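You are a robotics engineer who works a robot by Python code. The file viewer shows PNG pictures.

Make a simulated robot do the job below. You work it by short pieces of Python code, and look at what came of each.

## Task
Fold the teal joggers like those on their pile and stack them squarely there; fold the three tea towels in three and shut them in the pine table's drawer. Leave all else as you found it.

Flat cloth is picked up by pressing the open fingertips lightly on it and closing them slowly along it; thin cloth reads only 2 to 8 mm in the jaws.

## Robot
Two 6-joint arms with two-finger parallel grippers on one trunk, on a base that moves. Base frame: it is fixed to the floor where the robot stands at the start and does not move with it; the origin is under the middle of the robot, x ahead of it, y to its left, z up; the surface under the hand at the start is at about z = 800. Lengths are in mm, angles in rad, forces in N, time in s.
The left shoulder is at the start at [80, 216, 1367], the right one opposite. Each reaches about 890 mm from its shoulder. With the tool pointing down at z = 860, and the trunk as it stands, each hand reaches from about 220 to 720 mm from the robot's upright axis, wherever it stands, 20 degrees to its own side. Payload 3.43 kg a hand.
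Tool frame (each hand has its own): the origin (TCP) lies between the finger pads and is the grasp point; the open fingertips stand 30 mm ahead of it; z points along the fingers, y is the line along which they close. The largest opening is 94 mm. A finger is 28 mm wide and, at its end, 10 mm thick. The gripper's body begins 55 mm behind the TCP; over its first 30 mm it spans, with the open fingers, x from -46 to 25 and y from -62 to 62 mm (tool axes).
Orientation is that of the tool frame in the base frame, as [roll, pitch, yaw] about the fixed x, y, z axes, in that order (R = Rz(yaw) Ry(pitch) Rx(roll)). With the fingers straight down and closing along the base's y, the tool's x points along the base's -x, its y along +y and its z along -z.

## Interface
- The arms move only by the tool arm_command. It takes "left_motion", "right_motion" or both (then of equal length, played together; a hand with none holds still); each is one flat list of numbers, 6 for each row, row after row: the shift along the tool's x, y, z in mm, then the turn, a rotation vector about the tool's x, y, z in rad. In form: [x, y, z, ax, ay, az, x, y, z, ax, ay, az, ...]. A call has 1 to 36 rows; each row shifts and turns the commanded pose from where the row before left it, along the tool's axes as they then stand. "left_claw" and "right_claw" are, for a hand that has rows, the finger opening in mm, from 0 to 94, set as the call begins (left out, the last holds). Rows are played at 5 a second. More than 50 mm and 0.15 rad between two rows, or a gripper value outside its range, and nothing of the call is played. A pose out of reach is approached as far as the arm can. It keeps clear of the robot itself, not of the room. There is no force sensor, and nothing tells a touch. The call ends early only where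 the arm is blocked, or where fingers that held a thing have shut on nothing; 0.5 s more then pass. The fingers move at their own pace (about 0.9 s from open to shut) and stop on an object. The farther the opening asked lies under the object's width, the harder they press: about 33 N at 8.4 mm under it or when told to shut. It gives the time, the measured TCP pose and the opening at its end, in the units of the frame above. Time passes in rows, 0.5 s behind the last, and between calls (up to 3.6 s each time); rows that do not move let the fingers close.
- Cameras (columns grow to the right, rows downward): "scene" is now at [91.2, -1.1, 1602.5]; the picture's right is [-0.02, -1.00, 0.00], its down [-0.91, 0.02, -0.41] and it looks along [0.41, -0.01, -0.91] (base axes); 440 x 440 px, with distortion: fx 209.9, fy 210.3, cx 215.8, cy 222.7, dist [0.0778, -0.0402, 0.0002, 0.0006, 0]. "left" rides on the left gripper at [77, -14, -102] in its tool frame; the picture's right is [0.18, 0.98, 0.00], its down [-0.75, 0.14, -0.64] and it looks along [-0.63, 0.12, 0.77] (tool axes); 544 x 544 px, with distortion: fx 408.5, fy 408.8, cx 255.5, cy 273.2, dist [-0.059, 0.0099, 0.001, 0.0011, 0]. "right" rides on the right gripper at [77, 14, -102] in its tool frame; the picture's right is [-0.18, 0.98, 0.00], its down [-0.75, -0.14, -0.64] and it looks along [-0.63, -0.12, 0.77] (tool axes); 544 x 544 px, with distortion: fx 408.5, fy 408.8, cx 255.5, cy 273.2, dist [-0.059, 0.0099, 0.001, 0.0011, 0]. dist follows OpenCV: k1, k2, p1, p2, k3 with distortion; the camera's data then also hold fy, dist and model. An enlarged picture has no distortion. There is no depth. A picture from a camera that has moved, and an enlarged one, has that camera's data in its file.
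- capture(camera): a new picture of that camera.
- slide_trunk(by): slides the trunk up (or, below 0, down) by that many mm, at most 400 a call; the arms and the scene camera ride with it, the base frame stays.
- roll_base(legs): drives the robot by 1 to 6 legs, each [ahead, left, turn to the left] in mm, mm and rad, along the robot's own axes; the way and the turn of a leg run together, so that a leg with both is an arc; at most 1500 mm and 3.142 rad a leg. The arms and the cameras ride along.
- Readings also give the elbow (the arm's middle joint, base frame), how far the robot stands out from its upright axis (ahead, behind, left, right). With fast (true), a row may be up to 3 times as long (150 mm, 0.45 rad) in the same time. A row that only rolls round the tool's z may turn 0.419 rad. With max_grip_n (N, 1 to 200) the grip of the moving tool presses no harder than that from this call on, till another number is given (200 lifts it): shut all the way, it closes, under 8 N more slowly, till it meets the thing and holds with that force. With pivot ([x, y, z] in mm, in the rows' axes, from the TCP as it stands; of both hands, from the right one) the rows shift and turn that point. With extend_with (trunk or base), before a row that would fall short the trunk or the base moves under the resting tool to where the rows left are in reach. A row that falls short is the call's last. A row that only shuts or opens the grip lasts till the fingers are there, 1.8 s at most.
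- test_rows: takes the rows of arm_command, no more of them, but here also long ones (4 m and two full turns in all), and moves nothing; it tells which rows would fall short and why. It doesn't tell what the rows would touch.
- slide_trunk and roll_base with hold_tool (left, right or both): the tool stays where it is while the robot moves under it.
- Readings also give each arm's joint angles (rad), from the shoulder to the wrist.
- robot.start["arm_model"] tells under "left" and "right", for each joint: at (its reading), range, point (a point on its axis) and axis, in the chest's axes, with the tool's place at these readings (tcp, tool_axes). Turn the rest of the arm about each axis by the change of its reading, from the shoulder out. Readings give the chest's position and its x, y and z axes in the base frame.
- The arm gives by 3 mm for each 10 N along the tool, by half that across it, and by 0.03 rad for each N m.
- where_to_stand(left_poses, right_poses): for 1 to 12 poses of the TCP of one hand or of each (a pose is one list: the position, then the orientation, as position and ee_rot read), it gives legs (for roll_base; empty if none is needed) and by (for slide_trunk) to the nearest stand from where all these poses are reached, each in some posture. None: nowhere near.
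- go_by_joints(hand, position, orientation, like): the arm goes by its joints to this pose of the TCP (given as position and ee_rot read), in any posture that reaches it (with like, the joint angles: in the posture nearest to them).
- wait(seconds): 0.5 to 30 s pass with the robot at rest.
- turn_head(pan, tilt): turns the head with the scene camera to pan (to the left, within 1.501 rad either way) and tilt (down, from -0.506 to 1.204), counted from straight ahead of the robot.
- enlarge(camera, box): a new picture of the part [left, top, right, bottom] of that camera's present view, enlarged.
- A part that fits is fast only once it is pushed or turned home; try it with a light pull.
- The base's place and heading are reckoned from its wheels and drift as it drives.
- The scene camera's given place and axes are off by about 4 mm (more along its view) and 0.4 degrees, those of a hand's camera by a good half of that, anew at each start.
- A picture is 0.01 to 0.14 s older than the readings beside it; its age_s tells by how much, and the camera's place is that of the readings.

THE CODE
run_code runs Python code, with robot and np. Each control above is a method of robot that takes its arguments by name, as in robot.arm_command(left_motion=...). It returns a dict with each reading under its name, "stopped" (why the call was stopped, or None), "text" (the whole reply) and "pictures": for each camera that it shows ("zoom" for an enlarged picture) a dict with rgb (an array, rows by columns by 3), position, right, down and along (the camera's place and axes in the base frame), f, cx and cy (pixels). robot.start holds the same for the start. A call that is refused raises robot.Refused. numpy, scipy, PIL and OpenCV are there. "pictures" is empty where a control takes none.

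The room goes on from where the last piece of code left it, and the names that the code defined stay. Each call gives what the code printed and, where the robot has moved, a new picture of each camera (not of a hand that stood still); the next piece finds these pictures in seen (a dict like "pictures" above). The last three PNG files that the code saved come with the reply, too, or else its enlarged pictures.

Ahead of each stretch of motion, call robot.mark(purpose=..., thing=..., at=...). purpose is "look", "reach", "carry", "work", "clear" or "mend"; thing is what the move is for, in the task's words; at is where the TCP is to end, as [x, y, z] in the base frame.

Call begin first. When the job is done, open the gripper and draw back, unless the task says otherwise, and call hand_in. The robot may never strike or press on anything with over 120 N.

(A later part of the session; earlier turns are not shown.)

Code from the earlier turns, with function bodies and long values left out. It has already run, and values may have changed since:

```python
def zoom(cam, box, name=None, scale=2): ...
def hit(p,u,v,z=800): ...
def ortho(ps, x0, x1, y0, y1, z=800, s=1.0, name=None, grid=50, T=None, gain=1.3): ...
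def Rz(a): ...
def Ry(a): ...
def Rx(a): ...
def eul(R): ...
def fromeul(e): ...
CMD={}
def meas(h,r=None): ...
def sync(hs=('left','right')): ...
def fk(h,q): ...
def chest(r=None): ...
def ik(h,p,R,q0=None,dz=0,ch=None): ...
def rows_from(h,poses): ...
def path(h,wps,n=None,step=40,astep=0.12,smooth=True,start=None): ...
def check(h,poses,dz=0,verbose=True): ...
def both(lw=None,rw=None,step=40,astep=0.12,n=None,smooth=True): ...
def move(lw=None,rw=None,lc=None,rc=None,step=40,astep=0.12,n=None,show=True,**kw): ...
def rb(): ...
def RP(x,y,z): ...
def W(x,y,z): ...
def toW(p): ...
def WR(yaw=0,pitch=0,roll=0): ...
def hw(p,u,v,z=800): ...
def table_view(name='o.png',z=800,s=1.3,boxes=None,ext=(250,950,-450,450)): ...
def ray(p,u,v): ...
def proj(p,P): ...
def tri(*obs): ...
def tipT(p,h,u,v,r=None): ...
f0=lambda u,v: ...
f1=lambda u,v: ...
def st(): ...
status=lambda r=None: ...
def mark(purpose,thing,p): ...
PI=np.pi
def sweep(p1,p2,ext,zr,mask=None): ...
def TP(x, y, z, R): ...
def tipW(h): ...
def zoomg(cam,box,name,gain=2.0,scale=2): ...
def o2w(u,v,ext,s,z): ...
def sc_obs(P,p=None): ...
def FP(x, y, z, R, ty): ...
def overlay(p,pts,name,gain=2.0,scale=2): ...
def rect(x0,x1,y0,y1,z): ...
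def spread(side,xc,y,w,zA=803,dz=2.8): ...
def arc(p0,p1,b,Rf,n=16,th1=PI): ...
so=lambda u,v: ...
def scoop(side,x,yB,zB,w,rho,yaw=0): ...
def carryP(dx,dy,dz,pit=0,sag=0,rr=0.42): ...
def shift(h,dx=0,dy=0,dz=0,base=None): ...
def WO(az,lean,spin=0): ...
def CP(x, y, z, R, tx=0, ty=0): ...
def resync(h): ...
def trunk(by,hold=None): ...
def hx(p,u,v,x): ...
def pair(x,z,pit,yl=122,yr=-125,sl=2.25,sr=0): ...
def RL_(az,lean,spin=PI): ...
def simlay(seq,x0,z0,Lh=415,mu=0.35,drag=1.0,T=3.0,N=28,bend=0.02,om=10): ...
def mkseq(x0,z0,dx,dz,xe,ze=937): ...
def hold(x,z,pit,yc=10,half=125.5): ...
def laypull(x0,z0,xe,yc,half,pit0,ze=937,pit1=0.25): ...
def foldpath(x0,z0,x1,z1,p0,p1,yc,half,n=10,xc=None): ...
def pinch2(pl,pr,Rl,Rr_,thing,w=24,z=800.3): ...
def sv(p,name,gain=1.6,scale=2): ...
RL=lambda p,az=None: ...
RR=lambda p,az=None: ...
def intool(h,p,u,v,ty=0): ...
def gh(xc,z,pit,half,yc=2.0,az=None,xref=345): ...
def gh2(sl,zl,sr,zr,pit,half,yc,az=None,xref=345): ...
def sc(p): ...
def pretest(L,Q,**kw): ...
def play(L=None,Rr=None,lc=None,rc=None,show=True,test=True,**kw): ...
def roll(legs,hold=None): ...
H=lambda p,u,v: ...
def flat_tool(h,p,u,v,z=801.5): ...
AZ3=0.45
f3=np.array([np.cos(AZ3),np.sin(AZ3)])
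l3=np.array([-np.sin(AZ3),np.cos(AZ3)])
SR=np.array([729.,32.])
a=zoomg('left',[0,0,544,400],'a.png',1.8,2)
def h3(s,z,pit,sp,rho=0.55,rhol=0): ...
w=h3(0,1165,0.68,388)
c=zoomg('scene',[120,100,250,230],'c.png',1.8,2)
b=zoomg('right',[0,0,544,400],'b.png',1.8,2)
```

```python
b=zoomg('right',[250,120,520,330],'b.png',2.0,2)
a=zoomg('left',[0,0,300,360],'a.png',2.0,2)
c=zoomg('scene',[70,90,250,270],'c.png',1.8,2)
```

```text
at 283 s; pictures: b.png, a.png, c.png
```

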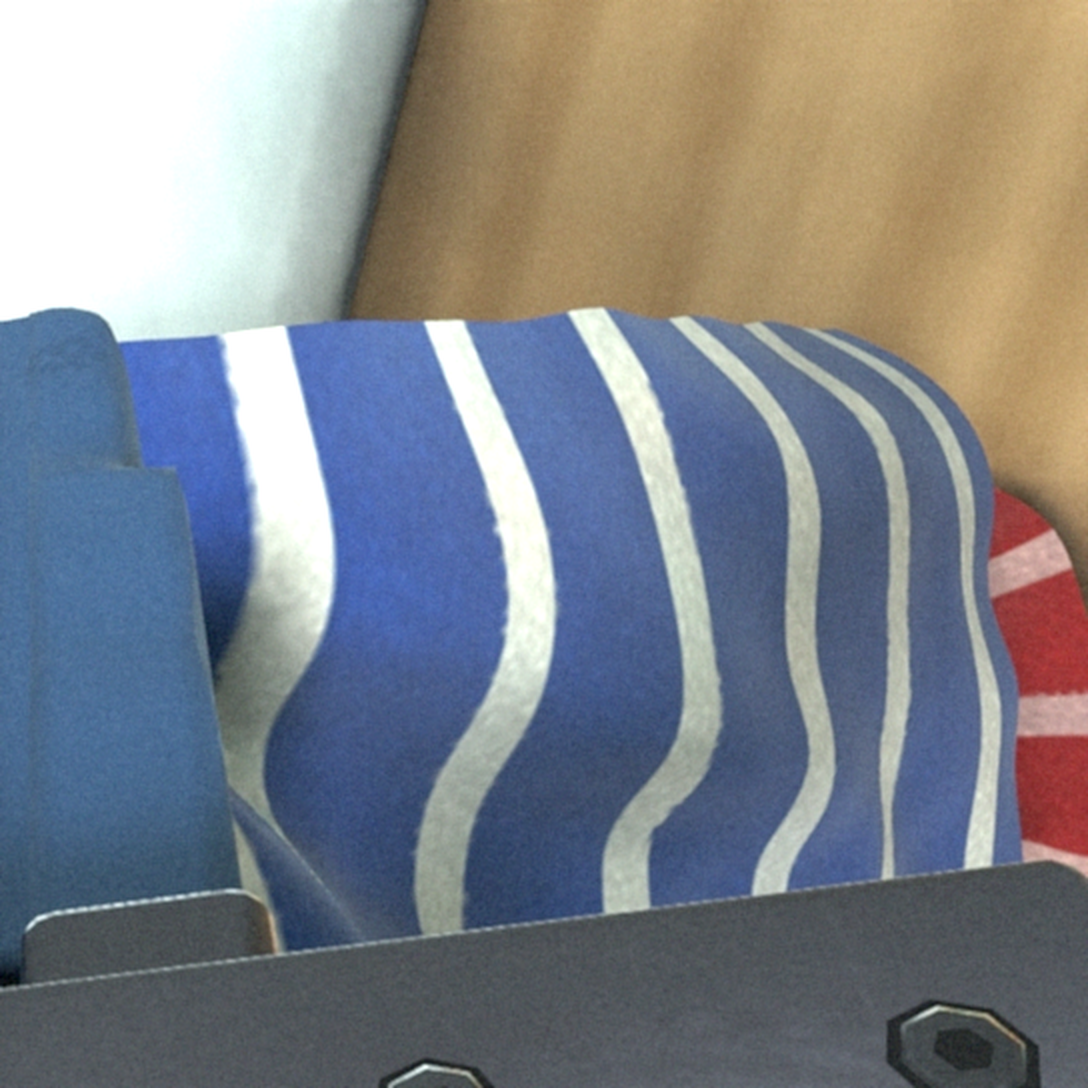

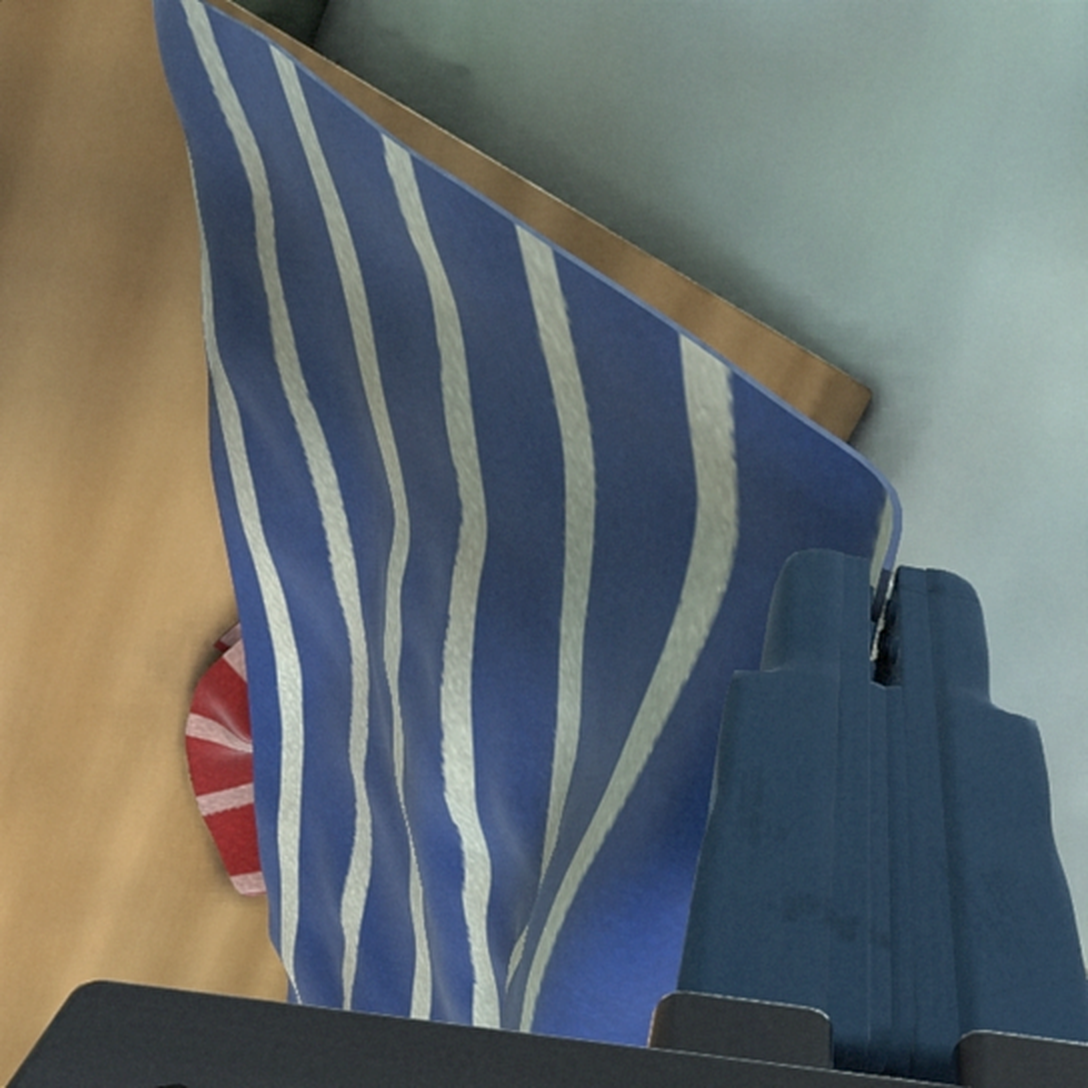

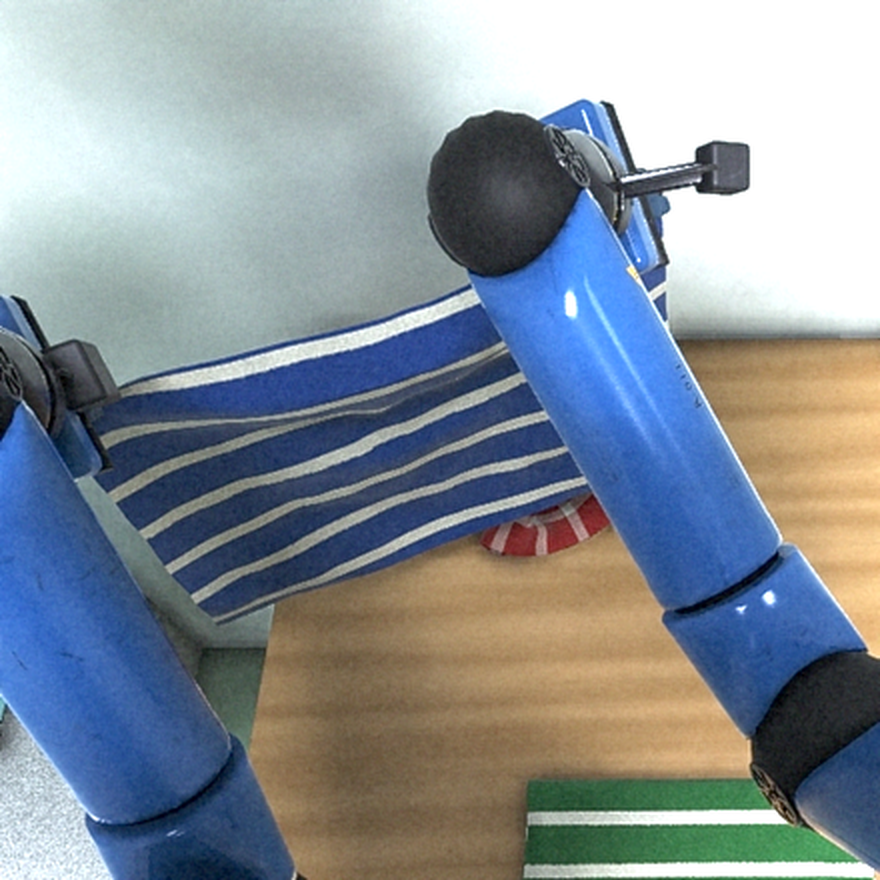

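```python
print('C',tri(H(c,218,622),H(a,155,-20)))
# stripe ends on the left edge
for (u,v),(u2,v2) in [((113,495),(535,230)),((145,535),(397,140)),((170,570),(280,48))]:
    print(tri(H(c,u,v),H(a,u2,v2)))
print(tipW('left'),tipW('right'))
AZ2=0.35; f2=np.array([np.cos(AZ2),np.sin(AZ2)]); l2=np.array([-np.sin(AZ2),np.cos(AZ2)])
def h2(s,z,pit,SL=np.array([752.,-12.]),d=np.array([95.,-335.]),rho=0.35):
    pl=SL+s*f2; pr=pl+d
    return TP(*pl,z,RL(pit,AZ2)),TP(*pr,z,RR(pit,AZ2)@Ry(rho))
for args in [(0,1140,0.75),(-60,1108,0.68),(-140,1000,0.55),(-282,816,0.3)]:
    L_,R_=h2(*args); print(toW(L_[0]+30*L_[1][:,2]).round(),toW(R_[0]+30*R_[1][:,2]).round(),[(round(e,1),q.round(2)) for e,q in (check('left',[L_]),check('right',[R_]))])
```

```text
C (array([541.2, 400.5, 901.6]), [3.1, 3.1])
(array([ 550.9,  400.4, 1075.2]), [0.3, 0.3])
(array([ 547. ,  400.3, 1029.5]), [0.4, 0.4])
(array([542.2, 402.5, 984.7]), [0.1, 0.1])
[ 560.3  381.2 1166.6] [ 728.1   31.  1166.1]
[ 752.  -12. 1140.] [ 847. -347. 1140.] [(np.float64(0.0), array([-0.57,  0.63,  0.  ,  1.5 , -0.57, -1.6 , -0.83])), (np.float64(0.0), array([ 0.21,  0.62,  0.  ,  1.47,  0.05, -1.28, -1.98]))]
[ 696.  -33. 1108.] [ 791. -368. 1108.] [(np.float64(0.0), array([-0.64,  0.53,  0.  ,  1.6 , -0.56, -1.69, -0.78])), (np.float64(0.0), array([ 0.26,  0.49,  0.  ,  1.62,  0.06, -1.37, -2.04]))]
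[ 620.  -60. 1000.] [ 715. -395. 1000.] [(np.float64(0.0), array([-0.74,  0.37,  0.  ,  1.56, -0.48, -1.64, -0.59])), (np.float64(0.0), array([ 0.33,  0.29,  0.  ,  1.64,  0.04, -1.29, -2.15]))]
[ 487. -109.  816.] [ 582. -444.  816.] [(np.float64(0.0), array([-0.92,  0.26,  0.  ,  1.22, -0.29, -1.39, -0.27])), (np.float64(0.0), array([ 0.48,  0.09,  0.  ,  1.4 , -0.03, -1.03, -2.33]))]
at 283 s; pictures: none, as the robot has not moved
```

```python
SL=np.array([757.,-10.]); R0=np.array([850.,-338.]); R1=np.array([610.,-375.])
def h2(s,z,pit,rho=0.3):
    pl=SL+s*f2; pr=R0+(R1-R0)*(-s/292)
    return TP(*pl,z,RL(pit,AZ2)),TP(*pr,z,RR(pit,0.25)@Ry(rho))
mid=(TP(690,205,1172,RL(0.7,0.4)),TP(795,-140,1172,RR(0.72,0.35)@Ry(0.4)))
w=h2(0,1138,0.75)
mark('carry','blue tea towel',w[1][0])
move([mid[0],w[0]],[mid[1],w[1]],step=40,astep=0.1)
c=zoomg('scene',[170,90,320,240],'c.png',1.8,2)
a=zoomg('left',[0,0,544,400],'a.png',1.8,1); b=zoomg('right',[0,0,544,400],'b.png',1.8,1)
```

```text
t 286.6 
left W [ 736.6  -18.  1161.4] w 1.8 err [-1.2 -1.   1.4] rot err [ 0.002 -0.    -0.003] q [-0.56  0.63  0.    1.48 -0.57 -1.59 -0.84]
right W [ 827.9 -335.2 1161.3] w 2.0 err [-1.  -1.   2.3] rot err [-0.008  0.007  0.   ] q [ 0.18  0.64  0.    1.46 -0.01 -1.3  -1.88]
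at 289 s; pictures: scene, right, left, c.png, a.png, b.png
```

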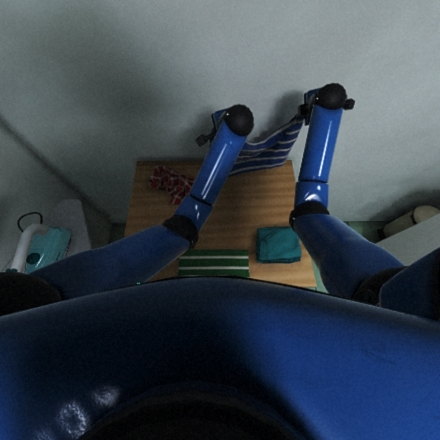

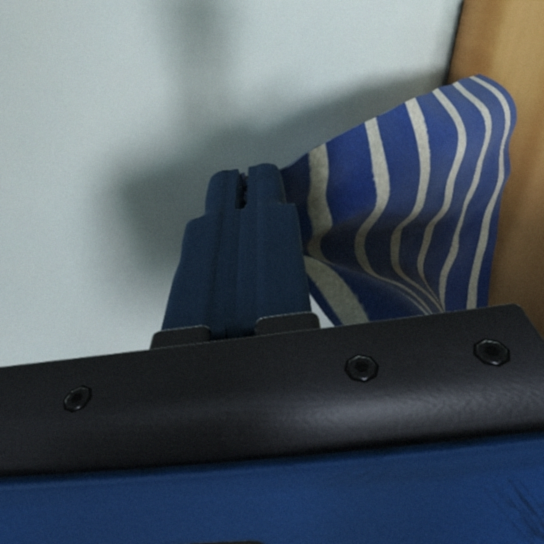

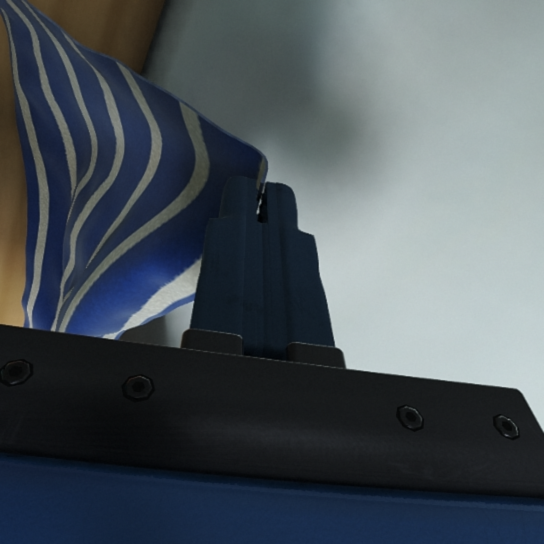

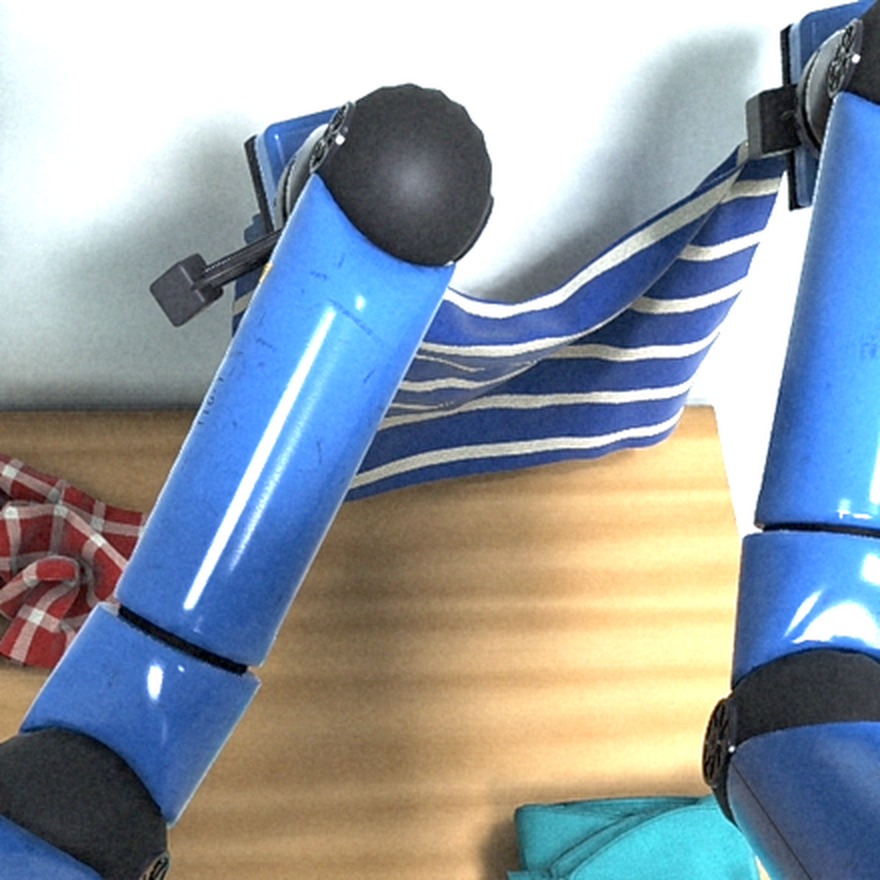

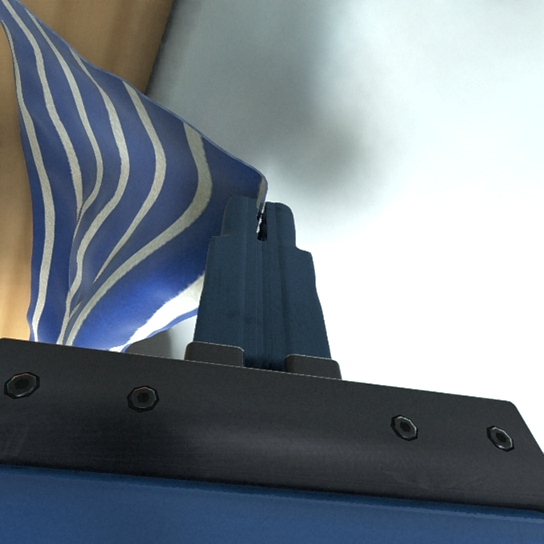

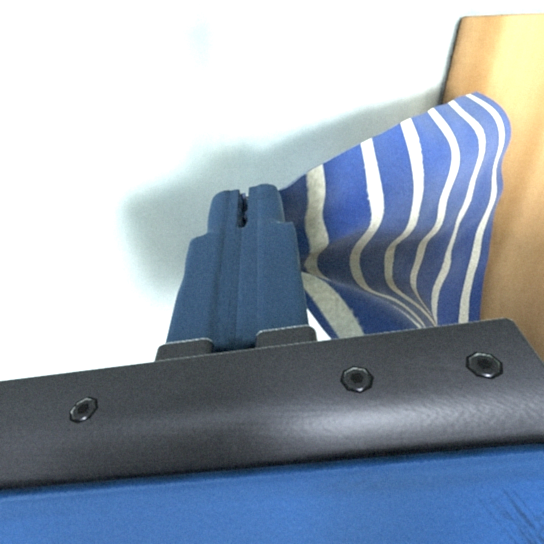

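```python
seq=[(-60,1108),(-108,1056),(-140,1002),(-180,950),(-216,905),(-247,868),(-270,840),(-286,822),(-293,814)]
wp=[]
for s_,z_ in seq:
    pit=float(np.interp(z_,[814,1138],[0.22,0.75]))
    wl=h2(s_,z_,pit)[0]; wr=h2(s_,z_+22*(1138-z_)/324,pit-0.05*(1138-z_)/324)[1]; wp.append((wl,wr))
L=[w[0] for w in wp]; Q=[w[1] for w in wp]; print(check('left',L)[0],check('right',Q)[0])
mark('carry','blue tea towel',L[-1][0])
play(L,Q,fast=True)
a=zoomg('left',[0,0,544,400],'a.png',1.8,2); b=zoomg('right',[0,0,544,400],'b.png',1.8,1)
zs,raw=table_view(ext=(250,950,-450,420),s=1.2,boxes=[[130,140,320,290]])
```

```text
2.317472519284679e-12 6.555722378355945e-13
t 291.1 
left W [ 473.9 -112.   843.9] w 1.8 err [-1.7  0.7  0.6] rot err [ 0.    -0.004  0.001] q [-0.89  0.26  0.    1.22 -0.22 -1.42 -0.3 ]
right W [ 600.2 -370.   867.1] w 2.0 err [-2.1 -2.2  2.9] rot err [-0.004  0.005  0.004] q [ 0.26  0.16  0.    1.41 -0.2  -1.29 -2.02]
at 291 s; pictures: scene, right, left, a.png, b.png, o.png
```

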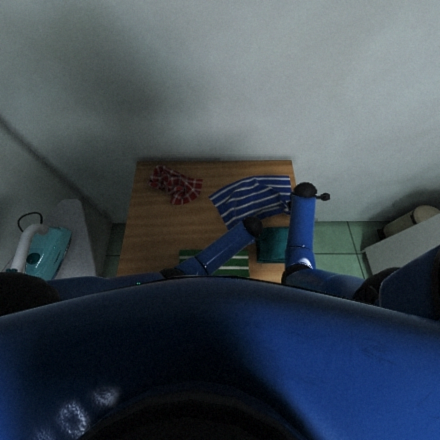

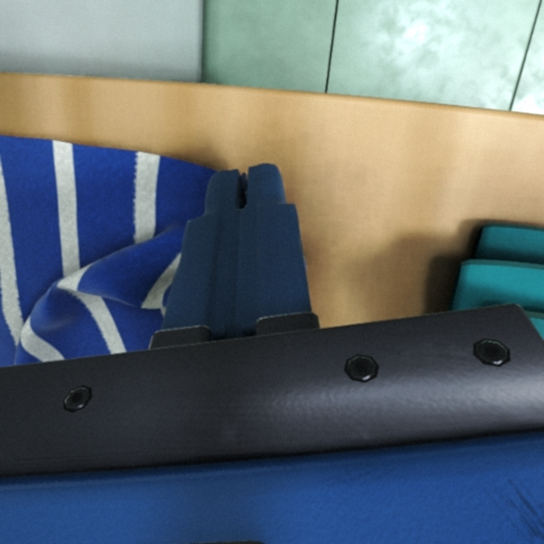

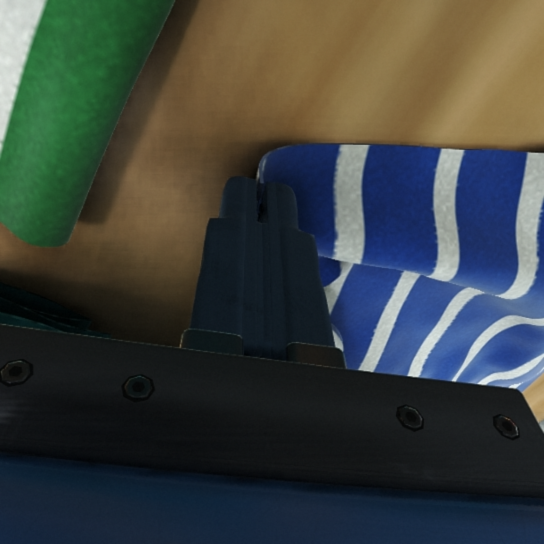

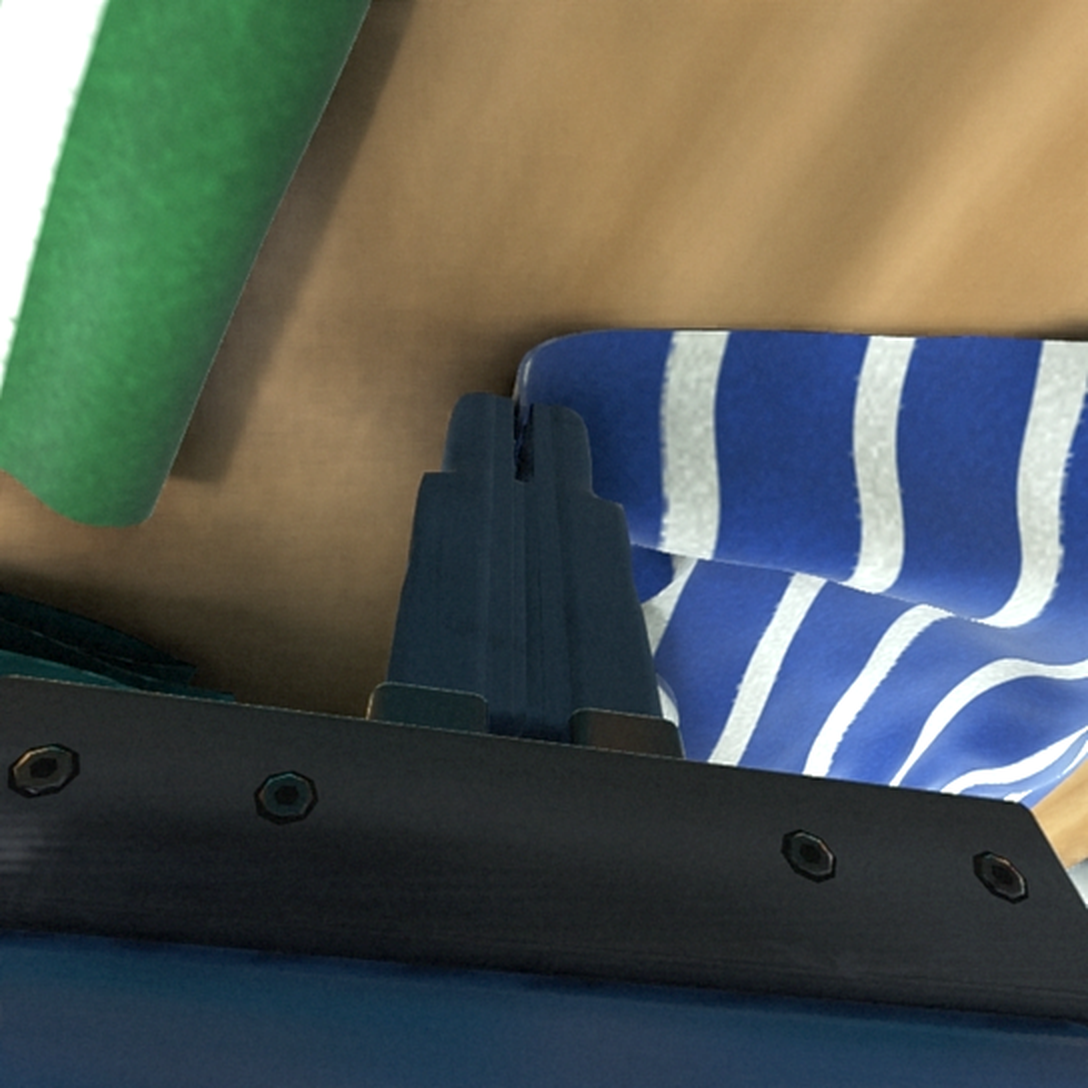

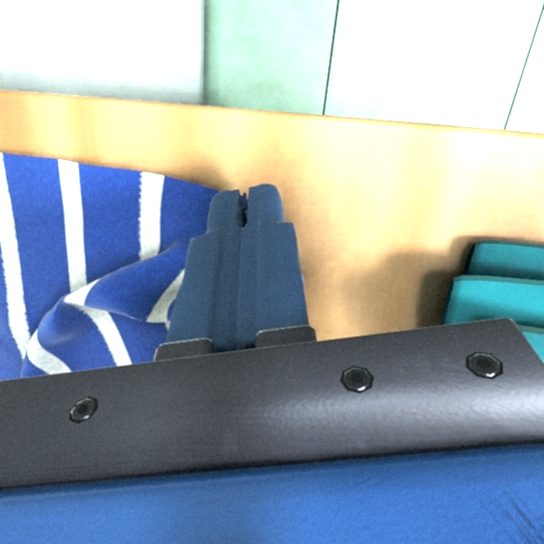

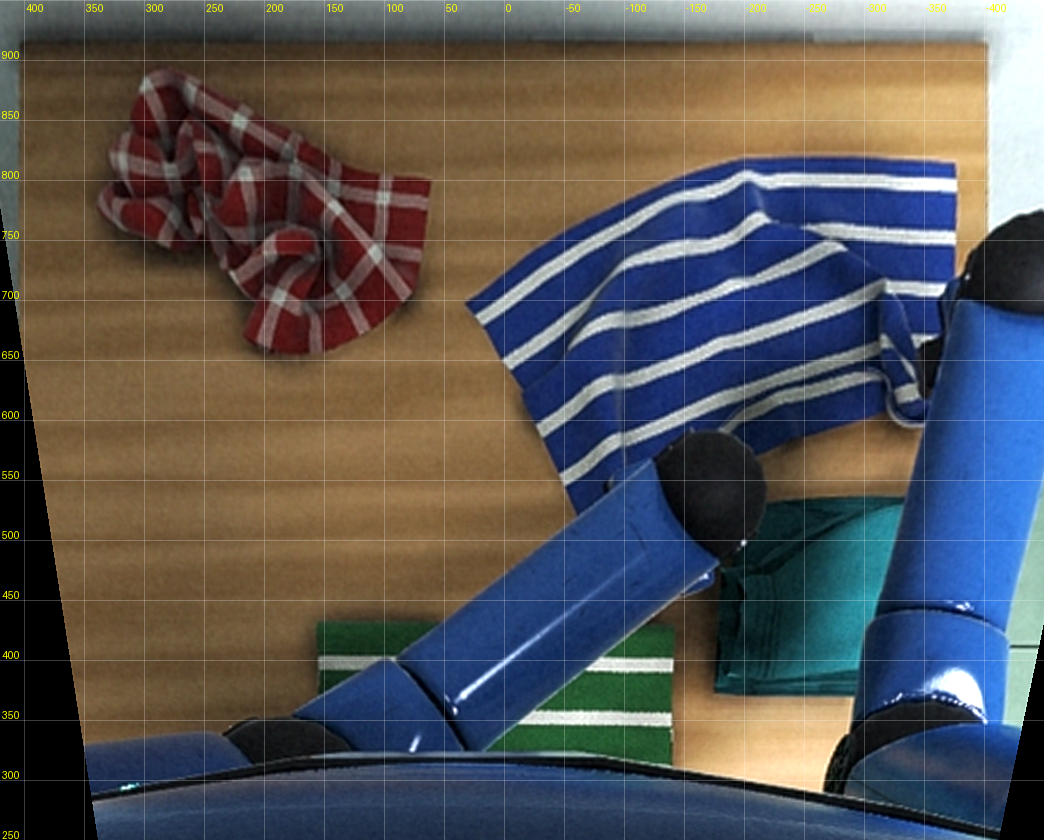

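```python
mark('clear','blue tea towel',W(465,-115,880))
play([CMD['left']],[shift('right',dz=-8)],lc=20,rc=20,max_grip_n=200,show=False)
tl=SL-293*f2
lw=[TP(*(tl-13*f2),813,RL(0.2,AZ2)),TP(*(tl-16*f2),850,RL(0.2,AZ2)),TP(560,-30,915,WO(-0.1,0.25,-1.7)),TP(672,18,935,WO(-0.3,0.2,-2.27))]
rw=[TP(598,-378,832,RR(0.17,0.25)@Ry(0.3)),TP(595,-378,890,RR(0.2,0.25)@Ry(0.2)),TP(570,-290,965,WO(0,0.3,1.2)),TP(487,-112,945,WO(0.4,0.3,0.02))]
L,Q=both(lw,rw,40,0.16)
def clearance(L,Q,dz=0):
    ql=qr=None; out=[]
    for a_,b_ in zip(L,Q):
        ql,_,pl=ik('left',*a_,ql,dz); qr,_,pr=ik('right',*b_,qr,dz)
        def segs(p,T): 
            P=[np.array(x) for x in p[3:]]+[T[0]]; return np.concatenate([np.linspace(P[i],P[i+1],8) for i in range(len(P)-1)])
        A,B=segs(pl,a_),segs(pr,b_); out.append(np.linalg.norm(A[:,None]-B[None],axis=-1).min())
    return np.round(out)
print(len(L),check('left',L)[0],check('right',Q)[0],clearance(L,Q)); print(pretest(L,Q))
```

```text
13 8.578668480417707e-12 2.219634938321758e-12 [156. 161. 186. 207. 229. 252. 262. 239. 224. 216. 215. 220. 222.]
every row is in reach
at 292 s; pictures: scene, right, left
```

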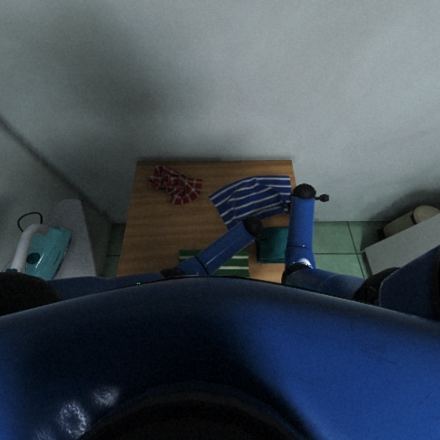

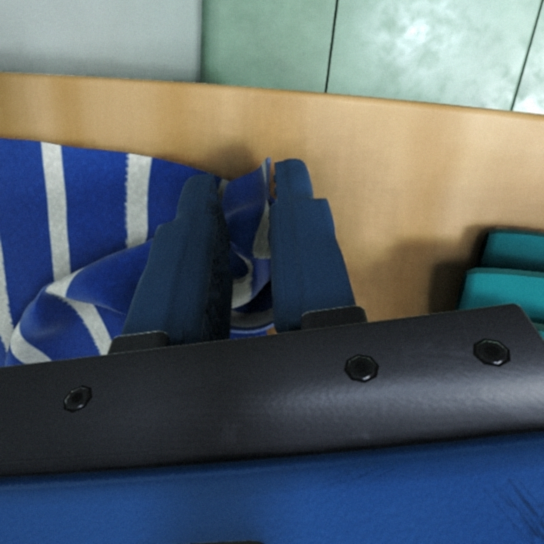

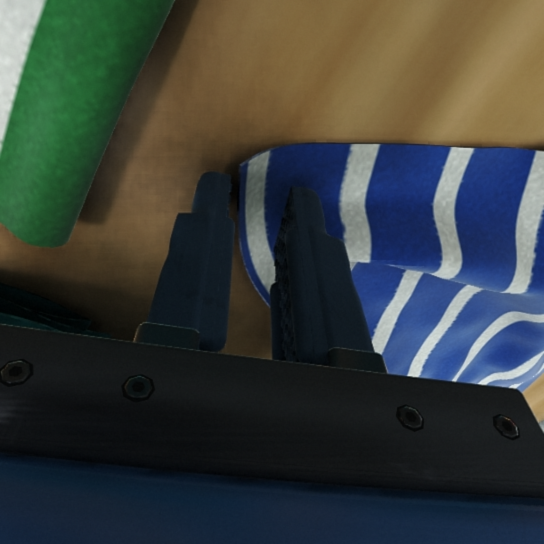

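```python
mark('reach','blue tea towel',W(485,-112,905))
play(L,Q,lc=24,rc=24)
trunk(-70)
a=zoomg('left',[100,20,440,360],'a.png',2.0,2); b=zoomg('right',[100,20,440,360],'b.png',2.0,2)
c=zoomg('scene',[190,150,300,260],'c.png',1.8,2)
```

```text
Traceback (most recent call last):
  File "code140", line 2, in <module>
    play(L,Q,lc=24,rc=24)
    ~~~~^^^^^^^^^^^^^^^^^
  File "code112", line 14, in play
    r=_play0(L,Rr,lc,rc,False,**kw)
  File "code4", line 82, in play
    r=robot.arm_command(**args); S['r']=r
Refused: row 6 steps farther than a row can; nothing moved
at 292 s; pictures: scene
```

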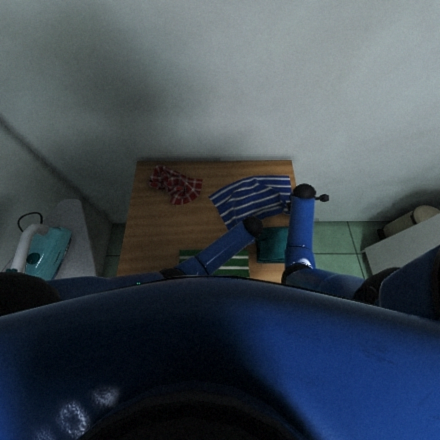

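```python
L,Q=both(lw,rw,40,0.14)
play(L,Q,lc=24,rc=24)
trunk(-70)
a=zoomg('left',[100,20,440,360],'a.png',2.0,2); b=zoomg('right',[100,20,440,360],'b.png',2.0,2)
c=zoomg('scene',[190,150,300,260],'c.png',1.8,2)
```

```text
t 296.4 
left W [665.5  19.2 965.4] w 23.8 err [-0.8 -0.6  1. ] rot err [ 0.001  0.003 -0.007] q [-0.38  0.45  0.    1.32 -0.01 -1.58 -2.21]
right W [ 477.4 -117.7  975.9] w 23.9 err [-1.4 -2.2  2.2] rot err [-0.003  0.006  0.003] q [-0.26 -0.18  0.    2.14  0.04 -1.67 -0.14]
chest z 1378.5
at 298 s; pictures: scene, right, left, a.png, b.png, c.png
```

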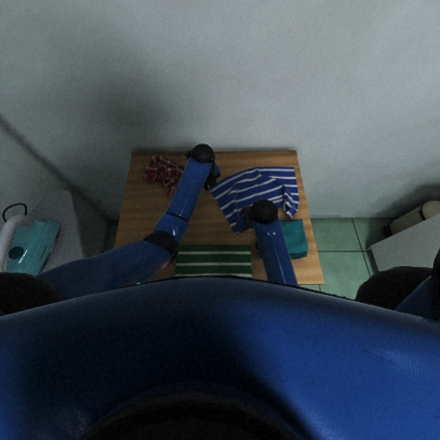

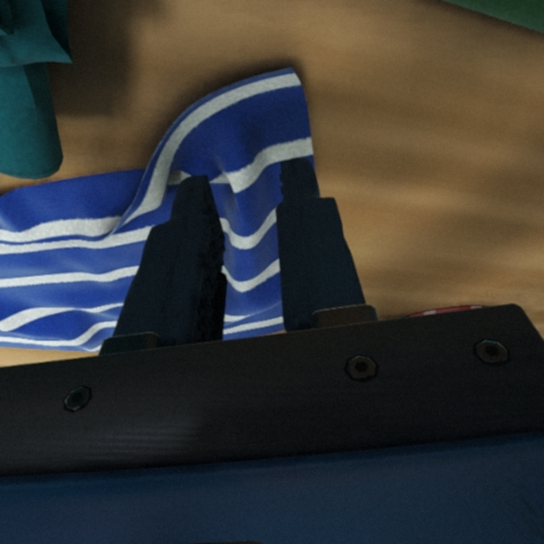

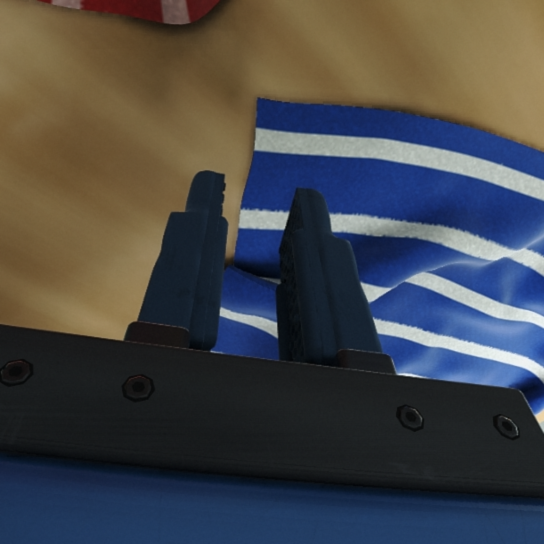

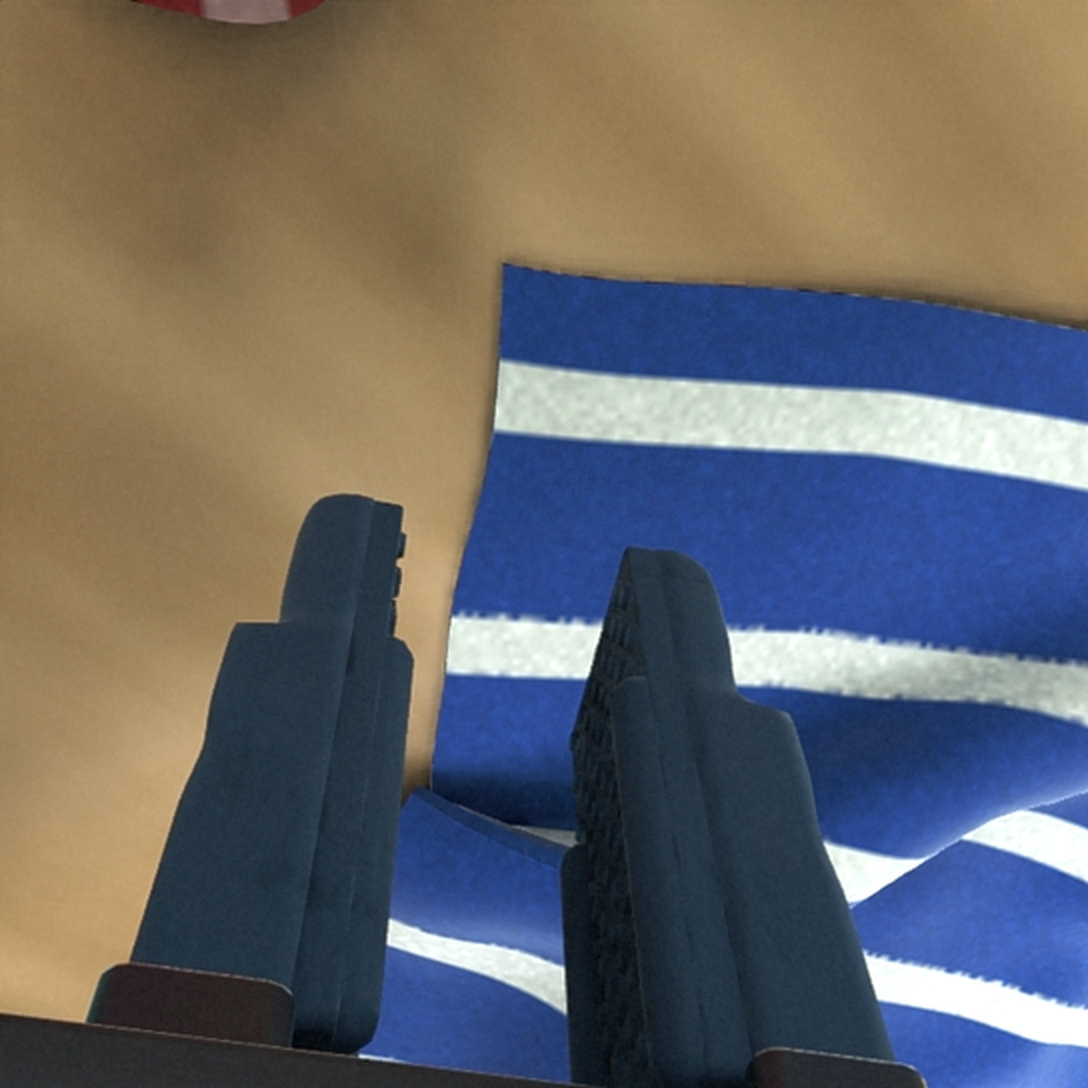

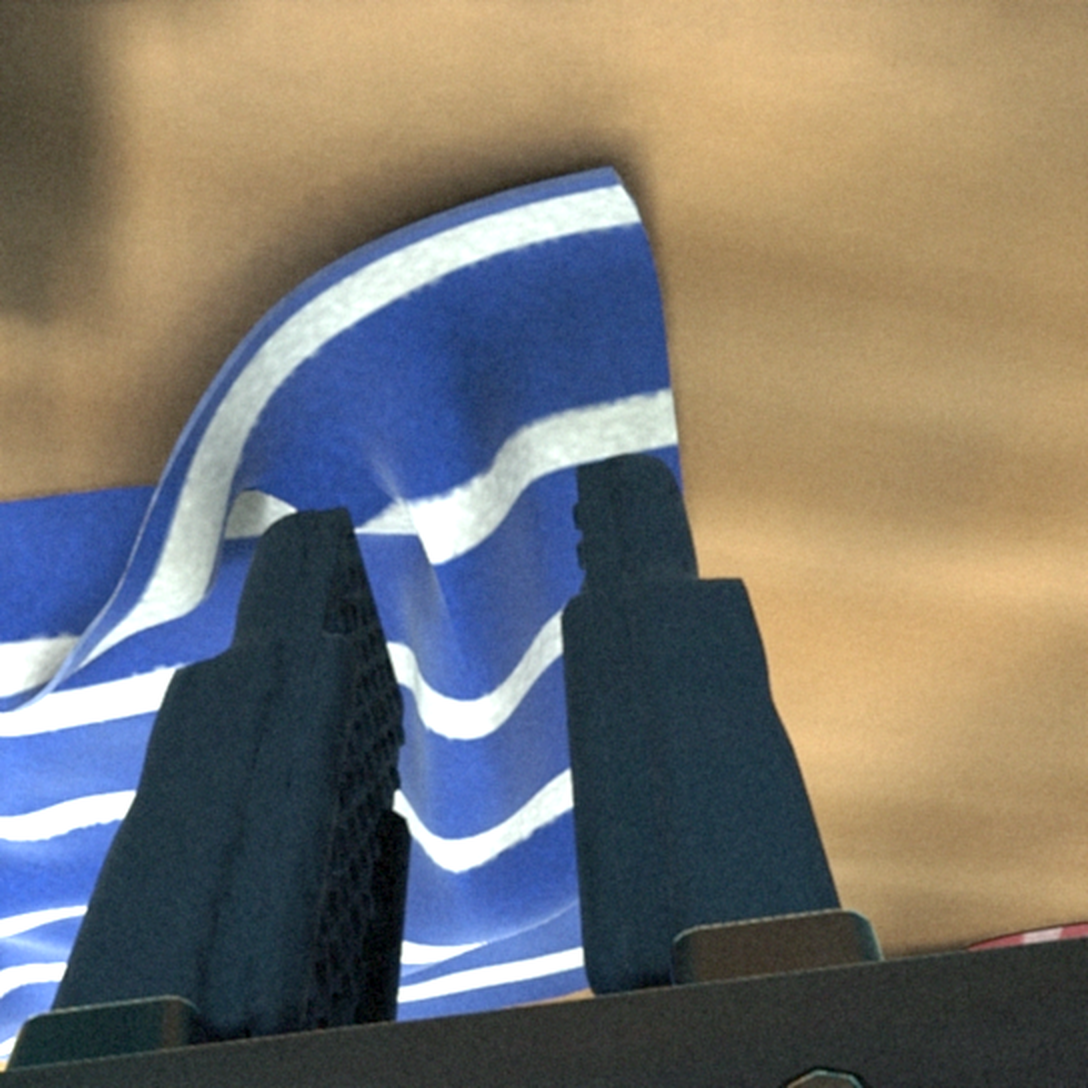

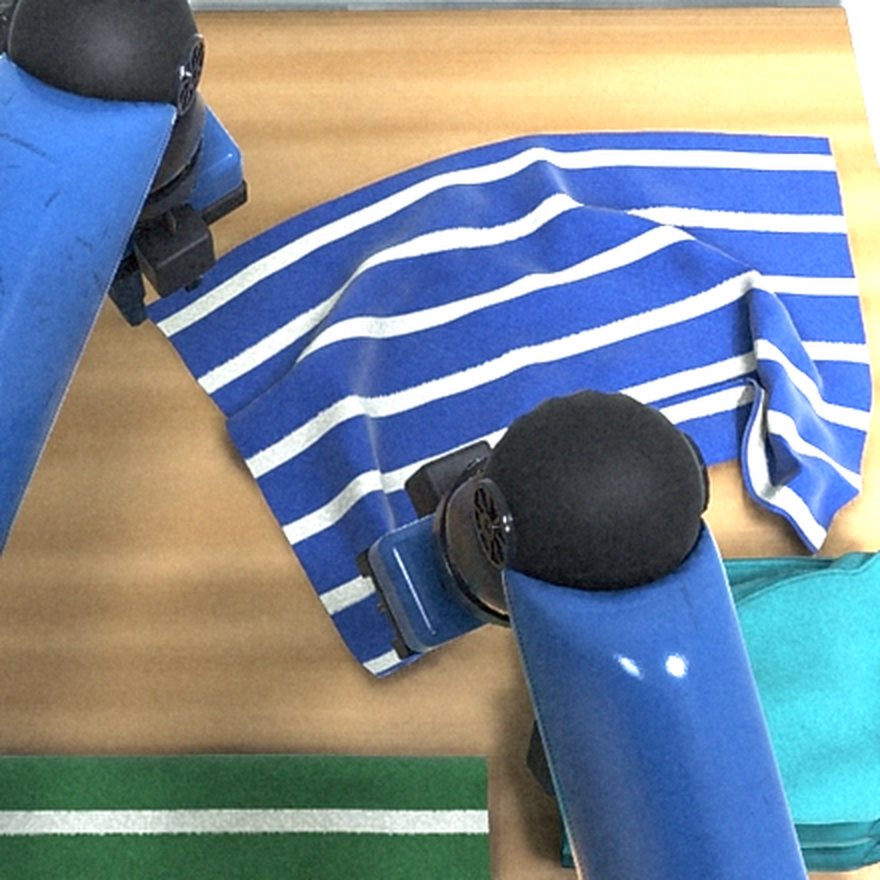

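```python
F_=hw(a,504/2,263/2,802)[:2]; Fe=hw(a,450/2,640/2,802)[:2]; print(F_,Fe,hw(c,148/2,318/2,802))
print(tri(H(b,610,167),H(c,380,677)),hw(b,610/2,167/2,808),hw(b,660/2,290/2,802),hw(b,680/2,480/2,802))
def hemframe(c0,c1,side):
    e=(c1-c0)/np.linalg.norm(c1-c0)   # inward along the hem
    n=np.array([-e[1],e[0]]) if side=='left' else np.array([e[1],-e[0]])  # toward the body
    return e,n,np.arctan2(n[1],n[0])
eF,nF,azF=hemframe(F_,Fe,'left')
N1=hw(b,660/2,290/2,802)[:2]; N2=hw(b,680/2,480/2,802)[:2]
eN,nN,azN=hemframe(N1,N2,'right'); N_=N1-21*eN
print(azF,azN,N_)
pF=F_+17*eF+7*nF; pN=N_+16*eN+7*nN
RF=WO(0,0,-PI/2+azF); RN=WO(0,0,PI/2+azN)
print(pF,pN,check('left',[TP(*pF,800,RF)]),check('right',[TP(*pN,800,RN)]),clearance([TP(*pF,800,RF)],[TP(*pN,800,RN)]))
mark('reach','blue tea towel',W(*pN,831))
move([TP(*pF,836,WO(-0.3,0.05,-PI/2+azF+0.3)),TP(*pF,812,RF)],[TP(*pN,845,WO(0.4,0.08,PI/2+azN-0.4)),TP(*pN,816,RN)],lc=26,rc=26,step=20)
a=zoomg('left',[130,60,390,320],'a.png',2.0,2); b=zoomg('right',[130,60,390,320],'b.png',2.0,2)
```

```text
[696.8  25.9] [644.6  -9.2] [688.6  27.9 802. ]
(array([477.4, -93.8, 786.4]), [0.5, 0.5]) [466.8 -99.7 808. ] [487.3 -83.9 802. ] [523.8 -66.6 802. ]
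-0.9788254901082951 -1.128186588042948 [468.32362315 -92.89428273]
[686.59865945  10.60514299] [485.77990928 -92.36695484] (np.float64(3.07847572657604e-13), array([-3.72996780e-01,  7.30977264e-01,  0.00000000e+00,  6.42642043e-01,
       -1.42436931e-04, -1.37356403e+00, -2.18341225e+00])) (np.float64(9.40589493798284e-12), array([-3.47684974e-01, -6.54539316e-03,  0.00000000e+00,  1.75270933e+00,
       -4.05286968e-05, -1.74632311e+00, -8.81633459e-02])) [171.]
t 299.2 
left W [687.4  10.  842. ] w 26.8 err [ 0.8 -0.6  0. ] rot err [-0.001 -0.002  0.003] q [-0.37  0.71  0.    0.72 -0.   -1.43 -2.18]
right W [485.5 -93.2 846.7] w 26.8 err [-0.3 -0.9  0.7] rot err [-0.001  0.004 -0.003] q [-0.35 -0.    0.    1.8   0.   -1.8  -0.09]
at 299 s; pictures: scene, right, left, a.png, b.png
```

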